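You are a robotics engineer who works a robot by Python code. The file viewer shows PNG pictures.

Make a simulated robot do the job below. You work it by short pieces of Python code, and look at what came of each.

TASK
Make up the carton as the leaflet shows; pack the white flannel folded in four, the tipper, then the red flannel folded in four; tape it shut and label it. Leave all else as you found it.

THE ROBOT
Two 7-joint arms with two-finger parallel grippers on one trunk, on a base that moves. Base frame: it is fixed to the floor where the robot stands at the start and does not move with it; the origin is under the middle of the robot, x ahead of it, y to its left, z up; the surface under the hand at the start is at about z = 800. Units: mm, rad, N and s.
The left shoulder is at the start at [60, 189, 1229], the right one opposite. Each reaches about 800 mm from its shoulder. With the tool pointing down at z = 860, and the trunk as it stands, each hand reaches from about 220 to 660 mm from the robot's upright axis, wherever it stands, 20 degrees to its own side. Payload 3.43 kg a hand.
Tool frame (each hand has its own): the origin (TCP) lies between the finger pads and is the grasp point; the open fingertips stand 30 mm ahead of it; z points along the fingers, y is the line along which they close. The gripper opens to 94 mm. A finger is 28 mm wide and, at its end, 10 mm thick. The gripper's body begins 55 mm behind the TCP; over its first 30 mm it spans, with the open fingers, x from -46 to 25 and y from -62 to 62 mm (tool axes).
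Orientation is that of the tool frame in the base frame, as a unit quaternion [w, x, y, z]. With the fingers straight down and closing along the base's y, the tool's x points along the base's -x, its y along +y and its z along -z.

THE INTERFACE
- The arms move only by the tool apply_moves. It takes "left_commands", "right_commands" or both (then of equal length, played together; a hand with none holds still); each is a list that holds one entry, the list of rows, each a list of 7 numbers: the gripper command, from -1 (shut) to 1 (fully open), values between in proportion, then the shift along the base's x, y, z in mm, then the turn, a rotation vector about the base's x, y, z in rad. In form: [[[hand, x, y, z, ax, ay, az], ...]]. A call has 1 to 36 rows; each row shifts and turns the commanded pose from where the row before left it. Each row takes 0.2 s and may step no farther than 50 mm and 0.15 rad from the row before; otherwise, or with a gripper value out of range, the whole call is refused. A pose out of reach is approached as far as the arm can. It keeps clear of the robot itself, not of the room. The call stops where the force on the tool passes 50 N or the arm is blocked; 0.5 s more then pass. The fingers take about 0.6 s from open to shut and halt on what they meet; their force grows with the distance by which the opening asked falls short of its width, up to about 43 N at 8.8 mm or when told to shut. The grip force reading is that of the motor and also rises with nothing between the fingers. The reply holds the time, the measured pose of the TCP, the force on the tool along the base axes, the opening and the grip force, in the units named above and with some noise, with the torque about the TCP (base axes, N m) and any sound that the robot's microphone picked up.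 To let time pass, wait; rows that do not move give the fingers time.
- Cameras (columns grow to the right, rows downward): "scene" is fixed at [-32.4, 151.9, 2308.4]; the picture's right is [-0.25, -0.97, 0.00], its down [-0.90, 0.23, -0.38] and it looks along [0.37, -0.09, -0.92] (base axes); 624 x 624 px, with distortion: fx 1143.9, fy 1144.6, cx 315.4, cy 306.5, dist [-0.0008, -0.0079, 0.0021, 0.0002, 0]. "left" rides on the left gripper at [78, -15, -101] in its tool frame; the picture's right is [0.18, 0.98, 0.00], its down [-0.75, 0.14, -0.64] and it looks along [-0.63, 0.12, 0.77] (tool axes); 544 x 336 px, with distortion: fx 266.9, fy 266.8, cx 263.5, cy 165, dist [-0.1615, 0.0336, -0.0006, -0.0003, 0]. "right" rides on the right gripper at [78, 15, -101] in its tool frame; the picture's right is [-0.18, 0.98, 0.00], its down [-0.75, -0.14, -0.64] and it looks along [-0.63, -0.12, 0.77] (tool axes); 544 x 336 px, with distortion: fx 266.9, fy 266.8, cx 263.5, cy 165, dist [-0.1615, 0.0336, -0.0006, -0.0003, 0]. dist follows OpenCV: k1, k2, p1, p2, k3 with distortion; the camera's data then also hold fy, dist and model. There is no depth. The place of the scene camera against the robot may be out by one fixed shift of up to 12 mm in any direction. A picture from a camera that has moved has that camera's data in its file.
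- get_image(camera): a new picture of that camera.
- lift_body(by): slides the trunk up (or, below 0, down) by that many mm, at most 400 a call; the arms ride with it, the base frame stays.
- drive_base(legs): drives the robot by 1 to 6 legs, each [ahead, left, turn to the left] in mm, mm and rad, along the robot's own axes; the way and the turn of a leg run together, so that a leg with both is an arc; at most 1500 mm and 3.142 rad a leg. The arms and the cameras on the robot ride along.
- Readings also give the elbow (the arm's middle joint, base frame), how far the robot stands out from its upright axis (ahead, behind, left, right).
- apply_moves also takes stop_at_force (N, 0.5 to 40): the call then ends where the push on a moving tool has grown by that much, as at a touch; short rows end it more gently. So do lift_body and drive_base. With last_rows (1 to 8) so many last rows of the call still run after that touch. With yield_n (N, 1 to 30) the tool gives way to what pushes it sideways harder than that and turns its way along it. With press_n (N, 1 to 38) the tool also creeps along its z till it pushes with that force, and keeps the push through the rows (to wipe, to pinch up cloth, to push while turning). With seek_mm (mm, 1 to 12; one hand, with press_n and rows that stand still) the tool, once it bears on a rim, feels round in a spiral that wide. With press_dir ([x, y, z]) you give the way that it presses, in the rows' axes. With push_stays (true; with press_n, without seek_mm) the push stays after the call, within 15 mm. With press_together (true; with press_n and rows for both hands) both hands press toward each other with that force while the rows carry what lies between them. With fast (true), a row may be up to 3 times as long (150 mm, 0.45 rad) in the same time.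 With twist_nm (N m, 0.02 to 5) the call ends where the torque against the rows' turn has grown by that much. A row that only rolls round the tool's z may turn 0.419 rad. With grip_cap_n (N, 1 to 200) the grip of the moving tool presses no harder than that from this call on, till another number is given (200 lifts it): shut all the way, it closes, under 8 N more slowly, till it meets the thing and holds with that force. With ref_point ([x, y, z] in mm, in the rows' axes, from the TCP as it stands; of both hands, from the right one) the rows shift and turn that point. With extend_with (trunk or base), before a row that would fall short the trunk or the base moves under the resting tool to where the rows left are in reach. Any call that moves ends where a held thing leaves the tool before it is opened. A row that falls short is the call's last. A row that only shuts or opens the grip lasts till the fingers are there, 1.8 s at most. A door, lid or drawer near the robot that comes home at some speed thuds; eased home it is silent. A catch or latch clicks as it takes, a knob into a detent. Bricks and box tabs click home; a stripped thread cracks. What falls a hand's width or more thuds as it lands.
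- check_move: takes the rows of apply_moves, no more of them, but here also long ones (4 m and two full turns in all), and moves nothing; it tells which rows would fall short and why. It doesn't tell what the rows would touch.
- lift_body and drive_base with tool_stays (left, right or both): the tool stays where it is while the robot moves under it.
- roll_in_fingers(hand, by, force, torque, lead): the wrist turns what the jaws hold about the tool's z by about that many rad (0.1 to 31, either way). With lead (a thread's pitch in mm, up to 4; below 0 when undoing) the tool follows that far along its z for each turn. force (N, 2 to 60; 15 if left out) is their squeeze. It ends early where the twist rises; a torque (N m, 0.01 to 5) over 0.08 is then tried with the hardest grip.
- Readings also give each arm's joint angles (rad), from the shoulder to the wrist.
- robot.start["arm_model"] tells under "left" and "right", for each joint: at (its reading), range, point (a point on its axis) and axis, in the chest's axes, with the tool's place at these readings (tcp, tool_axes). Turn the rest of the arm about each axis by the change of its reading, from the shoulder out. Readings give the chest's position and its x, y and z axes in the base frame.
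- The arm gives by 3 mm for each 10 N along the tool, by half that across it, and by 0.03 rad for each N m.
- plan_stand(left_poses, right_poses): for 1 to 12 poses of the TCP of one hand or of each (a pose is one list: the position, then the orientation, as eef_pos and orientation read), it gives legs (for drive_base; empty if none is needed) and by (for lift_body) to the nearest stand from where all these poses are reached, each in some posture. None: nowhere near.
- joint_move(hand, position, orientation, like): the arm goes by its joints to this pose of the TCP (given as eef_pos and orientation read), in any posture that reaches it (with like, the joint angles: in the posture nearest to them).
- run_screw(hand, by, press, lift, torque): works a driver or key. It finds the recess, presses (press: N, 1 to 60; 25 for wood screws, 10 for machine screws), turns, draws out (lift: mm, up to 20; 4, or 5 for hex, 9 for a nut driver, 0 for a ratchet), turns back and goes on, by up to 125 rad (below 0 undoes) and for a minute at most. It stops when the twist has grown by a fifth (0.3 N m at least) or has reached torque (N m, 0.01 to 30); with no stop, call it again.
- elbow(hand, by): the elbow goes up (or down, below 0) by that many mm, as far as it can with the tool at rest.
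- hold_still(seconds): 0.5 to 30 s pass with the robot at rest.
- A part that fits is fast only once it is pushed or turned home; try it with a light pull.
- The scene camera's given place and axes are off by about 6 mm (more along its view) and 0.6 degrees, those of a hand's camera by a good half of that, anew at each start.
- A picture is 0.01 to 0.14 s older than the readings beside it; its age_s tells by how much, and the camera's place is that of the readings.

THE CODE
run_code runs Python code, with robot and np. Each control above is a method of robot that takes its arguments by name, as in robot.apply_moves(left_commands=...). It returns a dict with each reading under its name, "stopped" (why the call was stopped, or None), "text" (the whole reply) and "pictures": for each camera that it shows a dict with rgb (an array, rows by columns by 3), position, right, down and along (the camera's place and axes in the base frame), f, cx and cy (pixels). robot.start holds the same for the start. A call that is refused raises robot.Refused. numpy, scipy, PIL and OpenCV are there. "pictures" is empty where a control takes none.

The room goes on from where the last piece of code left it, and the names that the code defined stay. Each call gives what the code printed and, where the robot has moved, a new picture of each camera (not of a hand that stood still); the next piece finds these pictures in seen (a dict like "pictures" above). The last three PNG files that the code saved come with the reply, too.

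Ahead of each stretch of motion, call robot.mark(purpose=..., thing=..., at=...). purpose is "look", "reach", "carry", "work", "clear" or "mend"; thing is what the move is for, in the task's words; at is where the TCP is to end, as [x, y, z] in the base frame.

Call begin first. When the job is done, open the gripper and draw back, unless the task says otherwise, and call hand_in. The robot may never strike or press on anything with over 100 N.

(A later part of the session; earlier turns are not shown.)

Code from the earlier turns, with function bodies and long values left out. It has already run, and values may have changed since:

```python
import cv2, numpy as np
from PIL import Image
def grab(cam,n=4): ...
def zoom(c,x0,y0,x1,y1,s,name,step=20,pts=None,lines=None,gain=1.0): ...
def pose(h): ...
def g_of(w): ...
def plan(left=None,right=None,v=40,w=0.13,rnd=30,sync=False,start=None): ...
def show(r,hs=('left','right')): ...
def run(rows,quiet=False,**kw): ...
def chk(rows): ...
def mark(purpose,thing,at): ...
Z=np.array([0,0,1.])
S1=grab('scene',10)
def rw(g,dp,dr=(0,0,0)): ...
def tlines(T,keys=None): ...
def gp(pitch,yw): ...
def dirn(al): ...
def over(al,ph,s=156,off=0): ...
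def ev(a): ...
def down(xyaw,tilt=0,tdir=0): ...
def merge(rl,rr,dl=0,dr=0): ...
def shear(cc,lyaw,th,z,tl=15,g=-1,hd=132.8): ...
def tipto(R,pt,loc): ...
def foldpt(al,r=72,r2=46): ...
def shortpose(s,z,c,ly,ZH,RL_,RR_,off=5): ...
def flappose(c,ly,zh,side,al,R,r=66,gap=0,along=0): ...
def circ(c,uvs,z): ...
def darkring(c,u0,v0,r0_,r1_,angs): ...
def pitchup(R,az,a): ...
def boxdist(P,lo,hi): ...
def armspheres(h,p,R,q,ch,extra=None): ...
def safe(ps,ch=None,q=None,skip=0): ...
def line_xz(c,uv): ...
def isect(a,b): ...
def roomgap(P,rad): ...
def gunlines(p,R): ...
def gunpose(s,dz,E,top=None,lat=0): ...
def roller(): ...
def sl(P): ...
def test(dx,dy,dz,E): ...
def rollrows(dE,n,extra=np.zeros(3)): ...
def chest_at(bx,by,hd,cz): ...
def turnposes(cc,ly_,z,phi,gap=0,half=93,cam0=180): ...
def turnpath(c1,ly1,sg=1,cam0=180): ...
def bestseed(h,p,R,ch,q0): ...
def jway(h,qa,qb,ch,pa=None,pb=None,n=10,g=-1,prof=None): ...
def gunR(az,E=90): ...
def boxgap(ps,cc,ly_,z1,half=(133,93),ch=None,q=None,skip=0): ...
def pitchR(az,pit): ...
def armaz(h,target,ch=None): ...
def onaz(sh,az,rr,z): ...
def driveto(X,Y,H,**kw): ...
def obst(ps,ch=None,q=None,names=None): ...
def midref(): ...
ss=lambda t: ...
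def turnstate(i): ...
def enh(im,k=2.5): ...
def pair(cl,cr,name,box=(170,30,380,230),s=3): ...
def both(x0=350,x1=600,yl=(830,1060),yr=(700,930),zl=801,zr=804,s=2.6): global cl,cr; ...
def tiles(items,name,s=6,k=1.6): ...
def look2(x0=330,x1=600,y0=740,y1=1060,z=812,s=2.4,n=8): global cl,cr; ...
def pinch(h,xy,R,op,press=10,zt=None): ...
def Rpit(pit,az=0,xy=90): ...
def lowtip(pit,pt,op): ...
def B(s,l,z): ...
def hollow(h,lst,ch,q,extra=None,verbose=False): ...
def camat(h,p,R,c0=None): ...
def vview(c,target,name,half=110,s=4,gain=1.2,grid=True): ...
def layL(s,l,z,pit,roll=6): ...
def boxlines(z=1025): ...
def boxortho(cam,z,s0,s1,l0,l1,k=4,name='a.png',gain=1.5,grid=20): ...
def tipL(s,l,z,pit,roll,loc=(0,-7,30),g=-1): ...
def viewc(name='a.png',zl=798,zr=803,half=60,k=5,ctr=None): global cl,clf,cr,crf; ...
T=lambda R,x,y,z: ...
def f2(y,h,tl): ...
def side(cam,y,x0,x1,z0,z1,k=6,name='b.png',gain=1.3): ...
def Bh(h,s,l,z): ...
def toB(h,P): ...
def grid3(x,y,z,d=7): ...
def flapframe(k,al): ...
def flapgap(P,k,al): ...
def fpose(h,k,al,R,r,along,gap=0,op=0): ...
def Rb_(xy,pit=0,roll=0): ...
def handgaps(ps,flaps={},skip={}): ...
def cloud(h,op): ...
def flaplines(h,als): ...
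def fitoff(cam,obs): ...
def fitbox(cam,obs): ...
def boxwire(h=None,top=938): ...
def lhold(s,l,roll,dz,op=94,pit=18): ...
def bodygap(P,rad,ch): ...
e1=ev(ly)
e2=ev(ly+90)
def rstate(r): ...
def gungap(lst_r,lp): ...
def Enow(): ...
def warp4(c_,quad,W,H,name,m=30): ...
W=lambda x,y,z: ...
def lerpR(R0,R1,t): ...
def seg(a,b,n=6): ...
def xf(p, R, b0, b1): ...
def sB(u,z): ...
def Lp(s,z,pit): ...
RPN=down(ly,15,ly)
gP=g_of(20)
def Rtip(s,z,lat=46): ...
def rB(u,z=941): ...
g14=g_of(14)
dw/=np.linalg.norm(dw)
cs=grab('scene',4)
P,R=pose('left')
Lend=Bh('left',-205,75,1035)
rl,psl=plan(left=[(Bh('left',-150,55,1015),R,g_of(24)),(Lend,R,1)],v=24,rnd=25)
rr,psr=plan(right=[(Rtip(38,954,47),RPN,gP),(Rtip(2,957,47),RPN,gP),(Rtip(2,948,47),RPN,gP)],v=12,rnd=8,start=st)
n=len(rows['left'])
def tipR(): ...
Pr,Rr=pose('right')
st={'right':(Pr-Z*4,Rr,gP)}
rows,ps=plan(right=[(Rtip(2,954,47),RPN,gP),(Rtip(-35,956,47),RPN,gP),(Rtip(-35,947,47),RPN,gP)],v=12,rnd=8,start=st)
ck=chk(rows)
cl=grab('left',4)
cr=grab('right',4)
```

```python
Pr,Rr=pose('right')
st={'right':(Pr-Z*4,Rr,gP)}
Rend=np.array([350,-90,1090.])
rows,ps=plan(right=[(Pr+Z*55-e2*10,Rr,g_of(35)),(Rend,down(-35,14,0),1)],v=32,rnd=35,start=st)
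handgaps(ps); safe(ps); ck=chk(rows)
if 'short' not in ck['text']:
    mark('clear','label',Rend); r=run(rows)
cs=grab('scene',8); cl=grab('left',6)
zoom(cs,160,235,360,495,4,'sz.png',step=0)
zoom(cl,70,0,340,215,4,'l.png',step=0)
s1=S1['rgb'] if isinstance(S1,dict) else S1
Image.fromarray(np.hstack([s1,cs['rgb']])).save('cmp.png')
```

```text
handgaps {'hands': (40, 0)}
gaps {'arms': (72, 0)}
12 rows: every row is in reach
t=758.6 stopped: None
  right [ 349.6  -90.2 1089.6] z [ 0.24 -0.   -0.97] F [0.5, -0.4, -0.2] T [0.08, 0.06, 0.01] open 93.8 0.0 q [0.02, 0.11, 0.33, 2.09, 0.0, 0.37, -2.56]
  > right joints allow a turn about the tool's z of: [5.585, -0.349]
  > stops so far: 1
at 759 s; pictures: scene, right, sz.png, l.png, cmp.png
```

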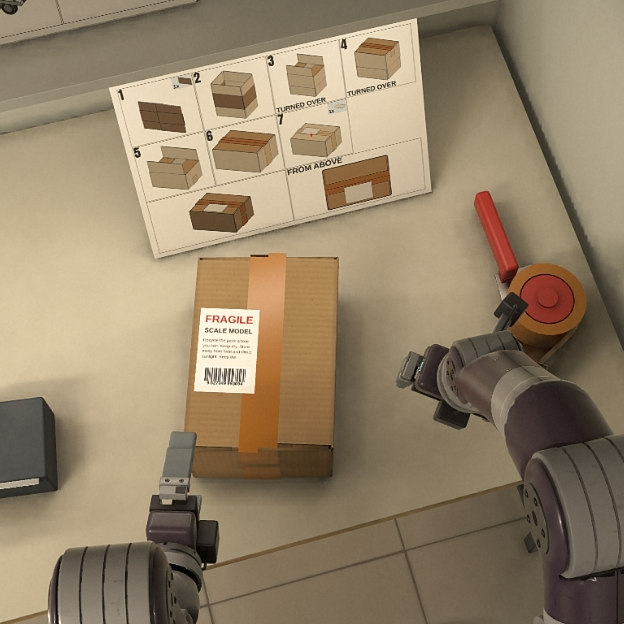

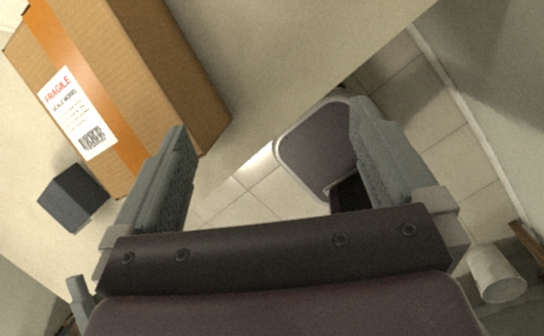

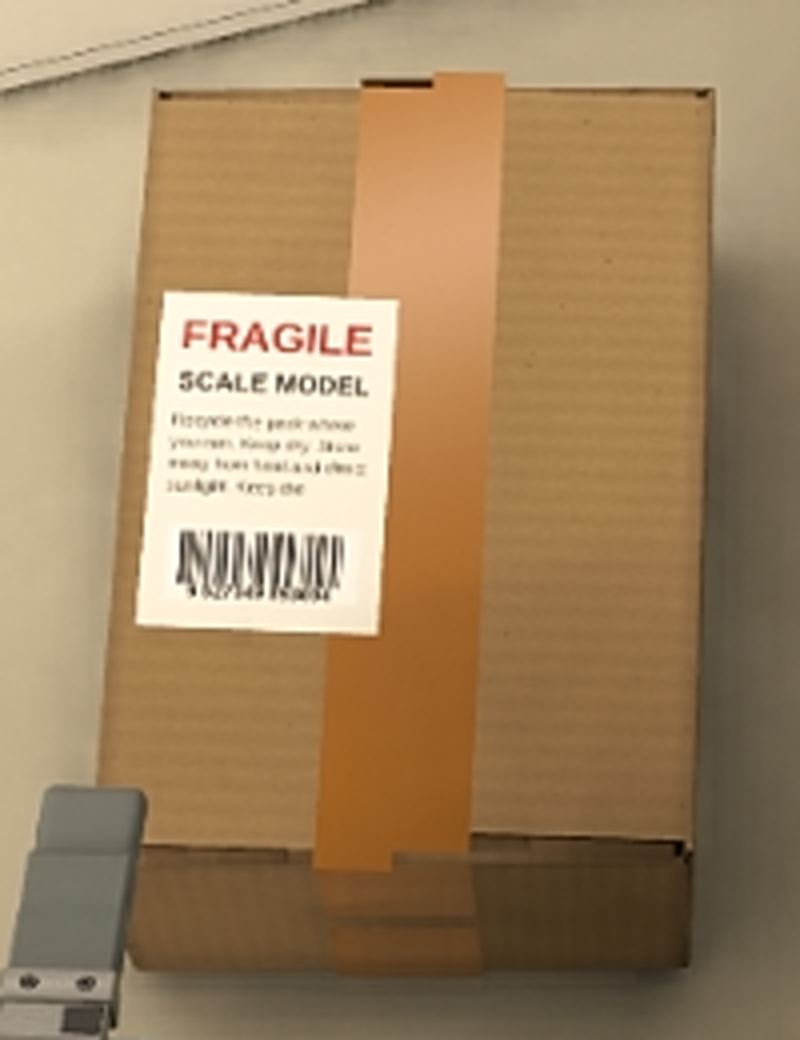

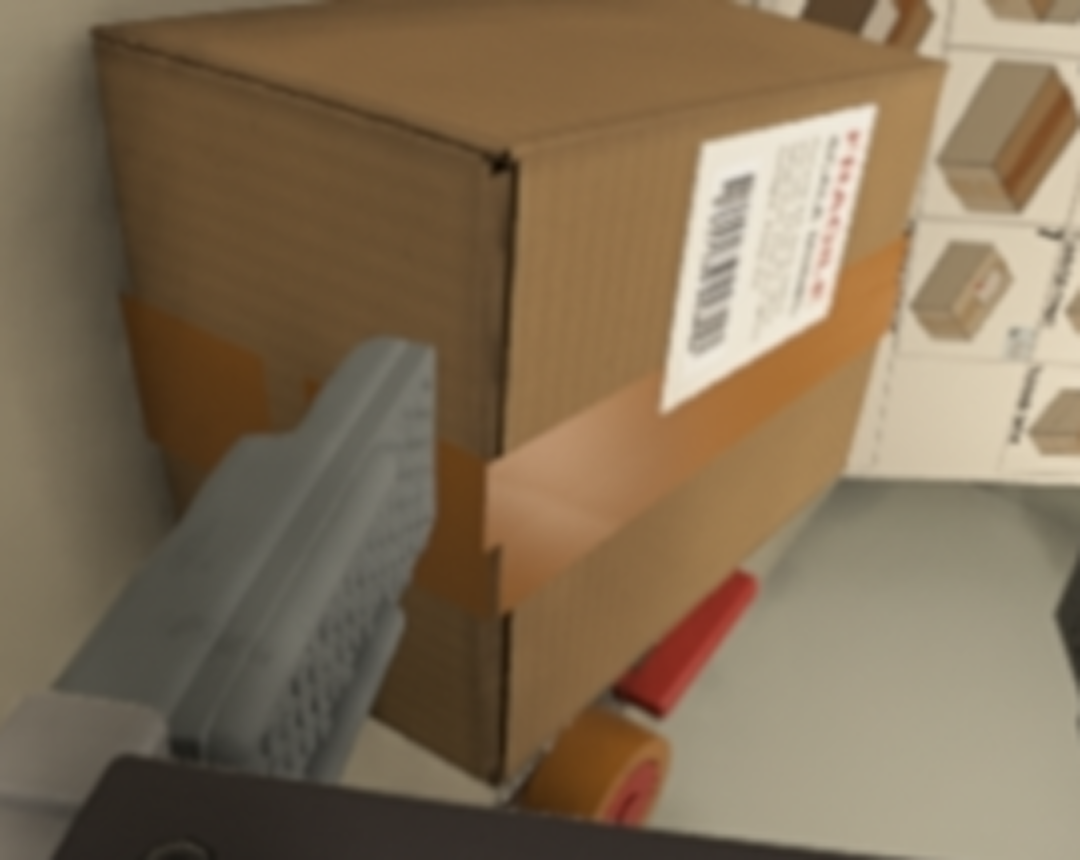

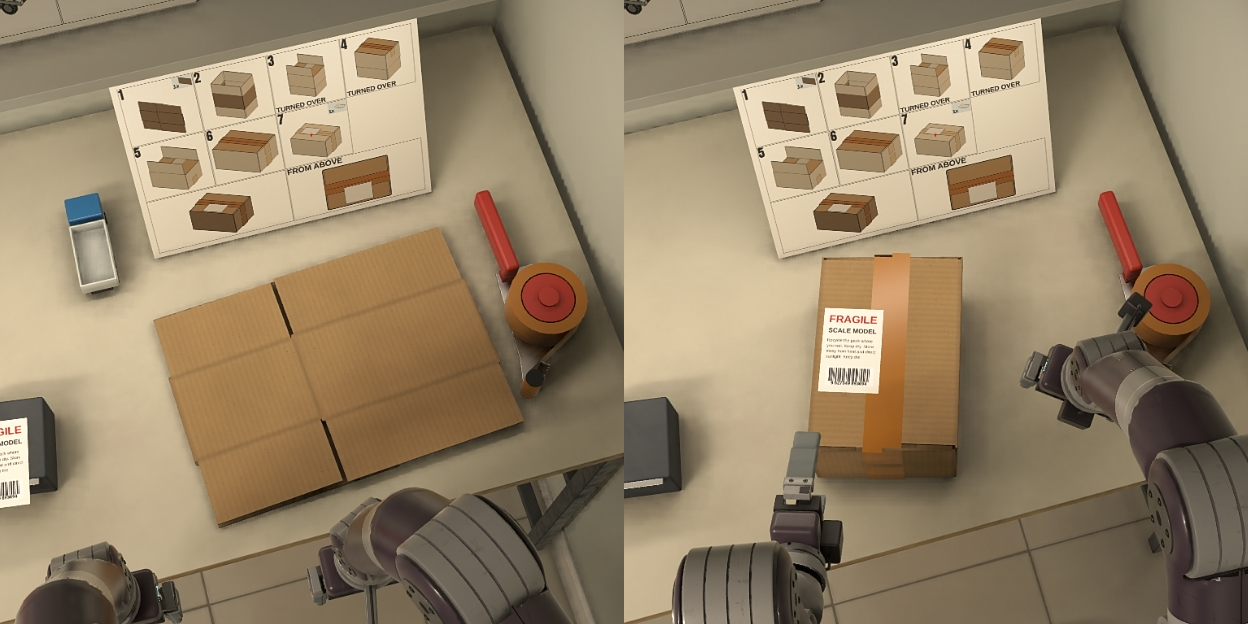

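```python
P,R=pose('left')
tgt=P+np.array([-35,80,40.])
rows,ps=plan(left=[(tgt,R,1)],v=28); safe(ps); ck=chk(rows)
if 'short' not in ck['text']:
    mark('clear','carton',tgt); r=run(rows)
cs=grab('scene',8); cl=grab('left',6)
zoom(cs,160,235,360,495,4,'sz.png',step=0)
Image.fromarray(cv2.resize(cl['rgb'],None,fx=2,fy=2,interpolation=cv2.INTER_CUBIC)).save('l.png')
print([sB(u,939) for u in[(201,308),(259.5,309.5),(254.5,393.5),(194,391)]])
```

```text
gaps {}
5 rows: every row is in reach
t=760.0 stopped: None
  left [ 289.9  303.6 1070.2] z [ 0.85 -0.24 -0.47] F [2.9, -0.7, -0.8] T [-0.02, 0.11, 0.01] open 93.5 0.0 q [0.46, -0.16, 1.03, 2.36, -0.7, -1.15, -1.63]
  > left joints allow a turn about the tool's z of: [1.396, -4.712]
  > stops so far: 1
[array([ 53.8,  83.2, 939. ]), array([ 54.3,   7.4, 939. ]), array([-59.7,   7.6, 939. ]), array([-59.1,  83.7, 939. ])]
at 760 s; pictures: scene, left, sz.png, l.png
```

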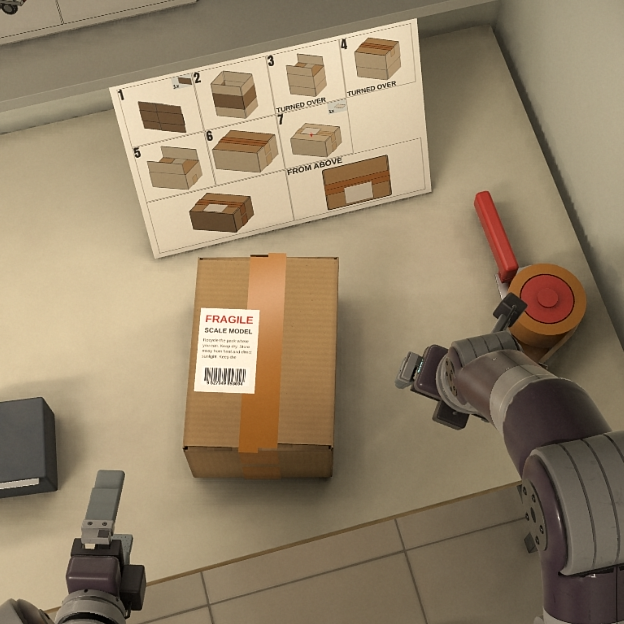

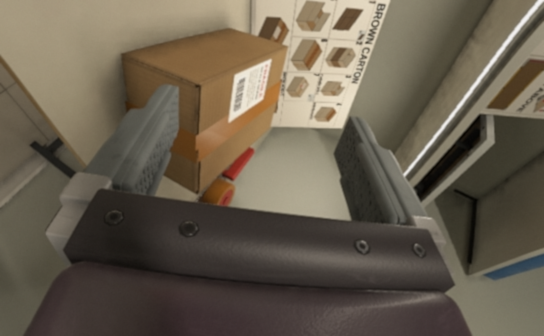

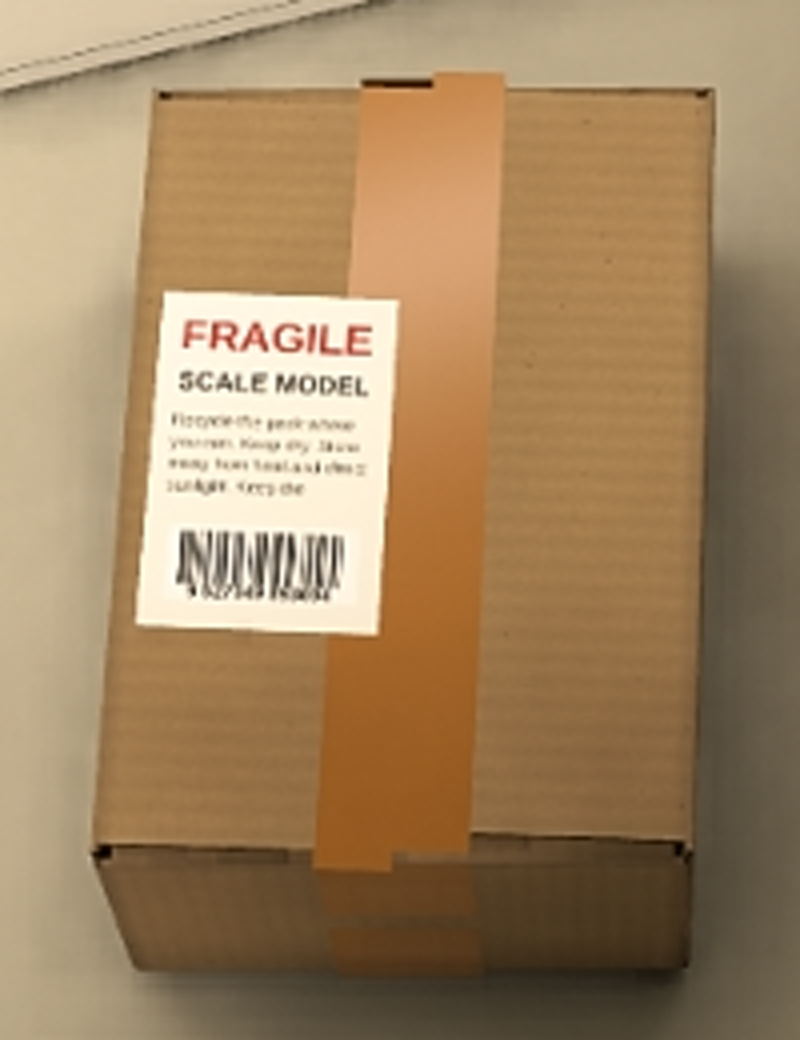

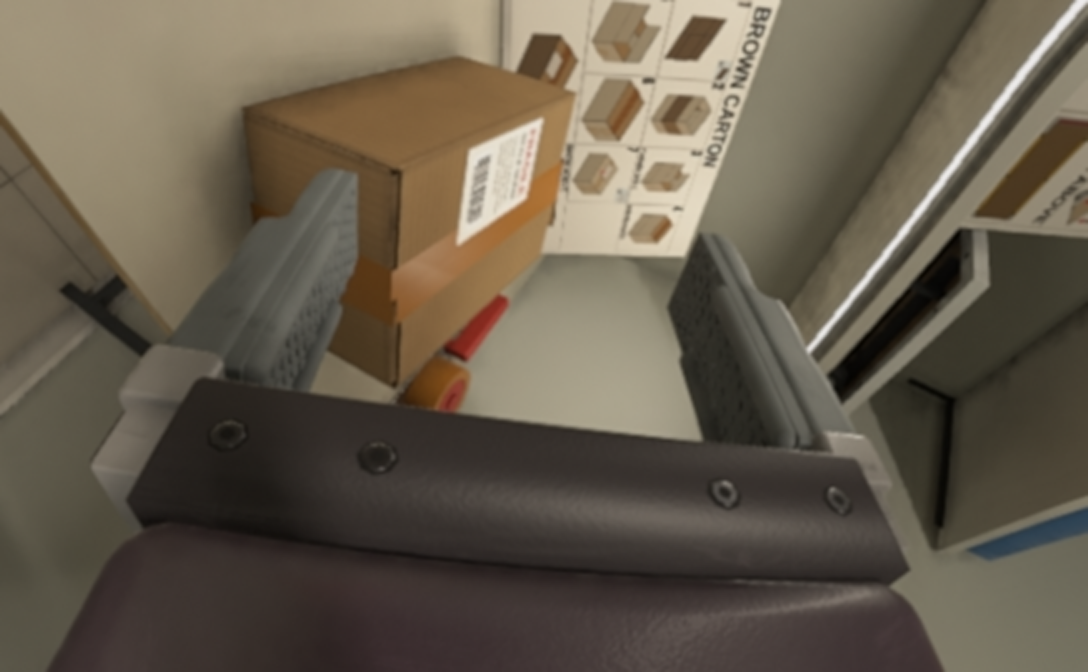

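Request:
hand_in()

```text
Handed in.
```

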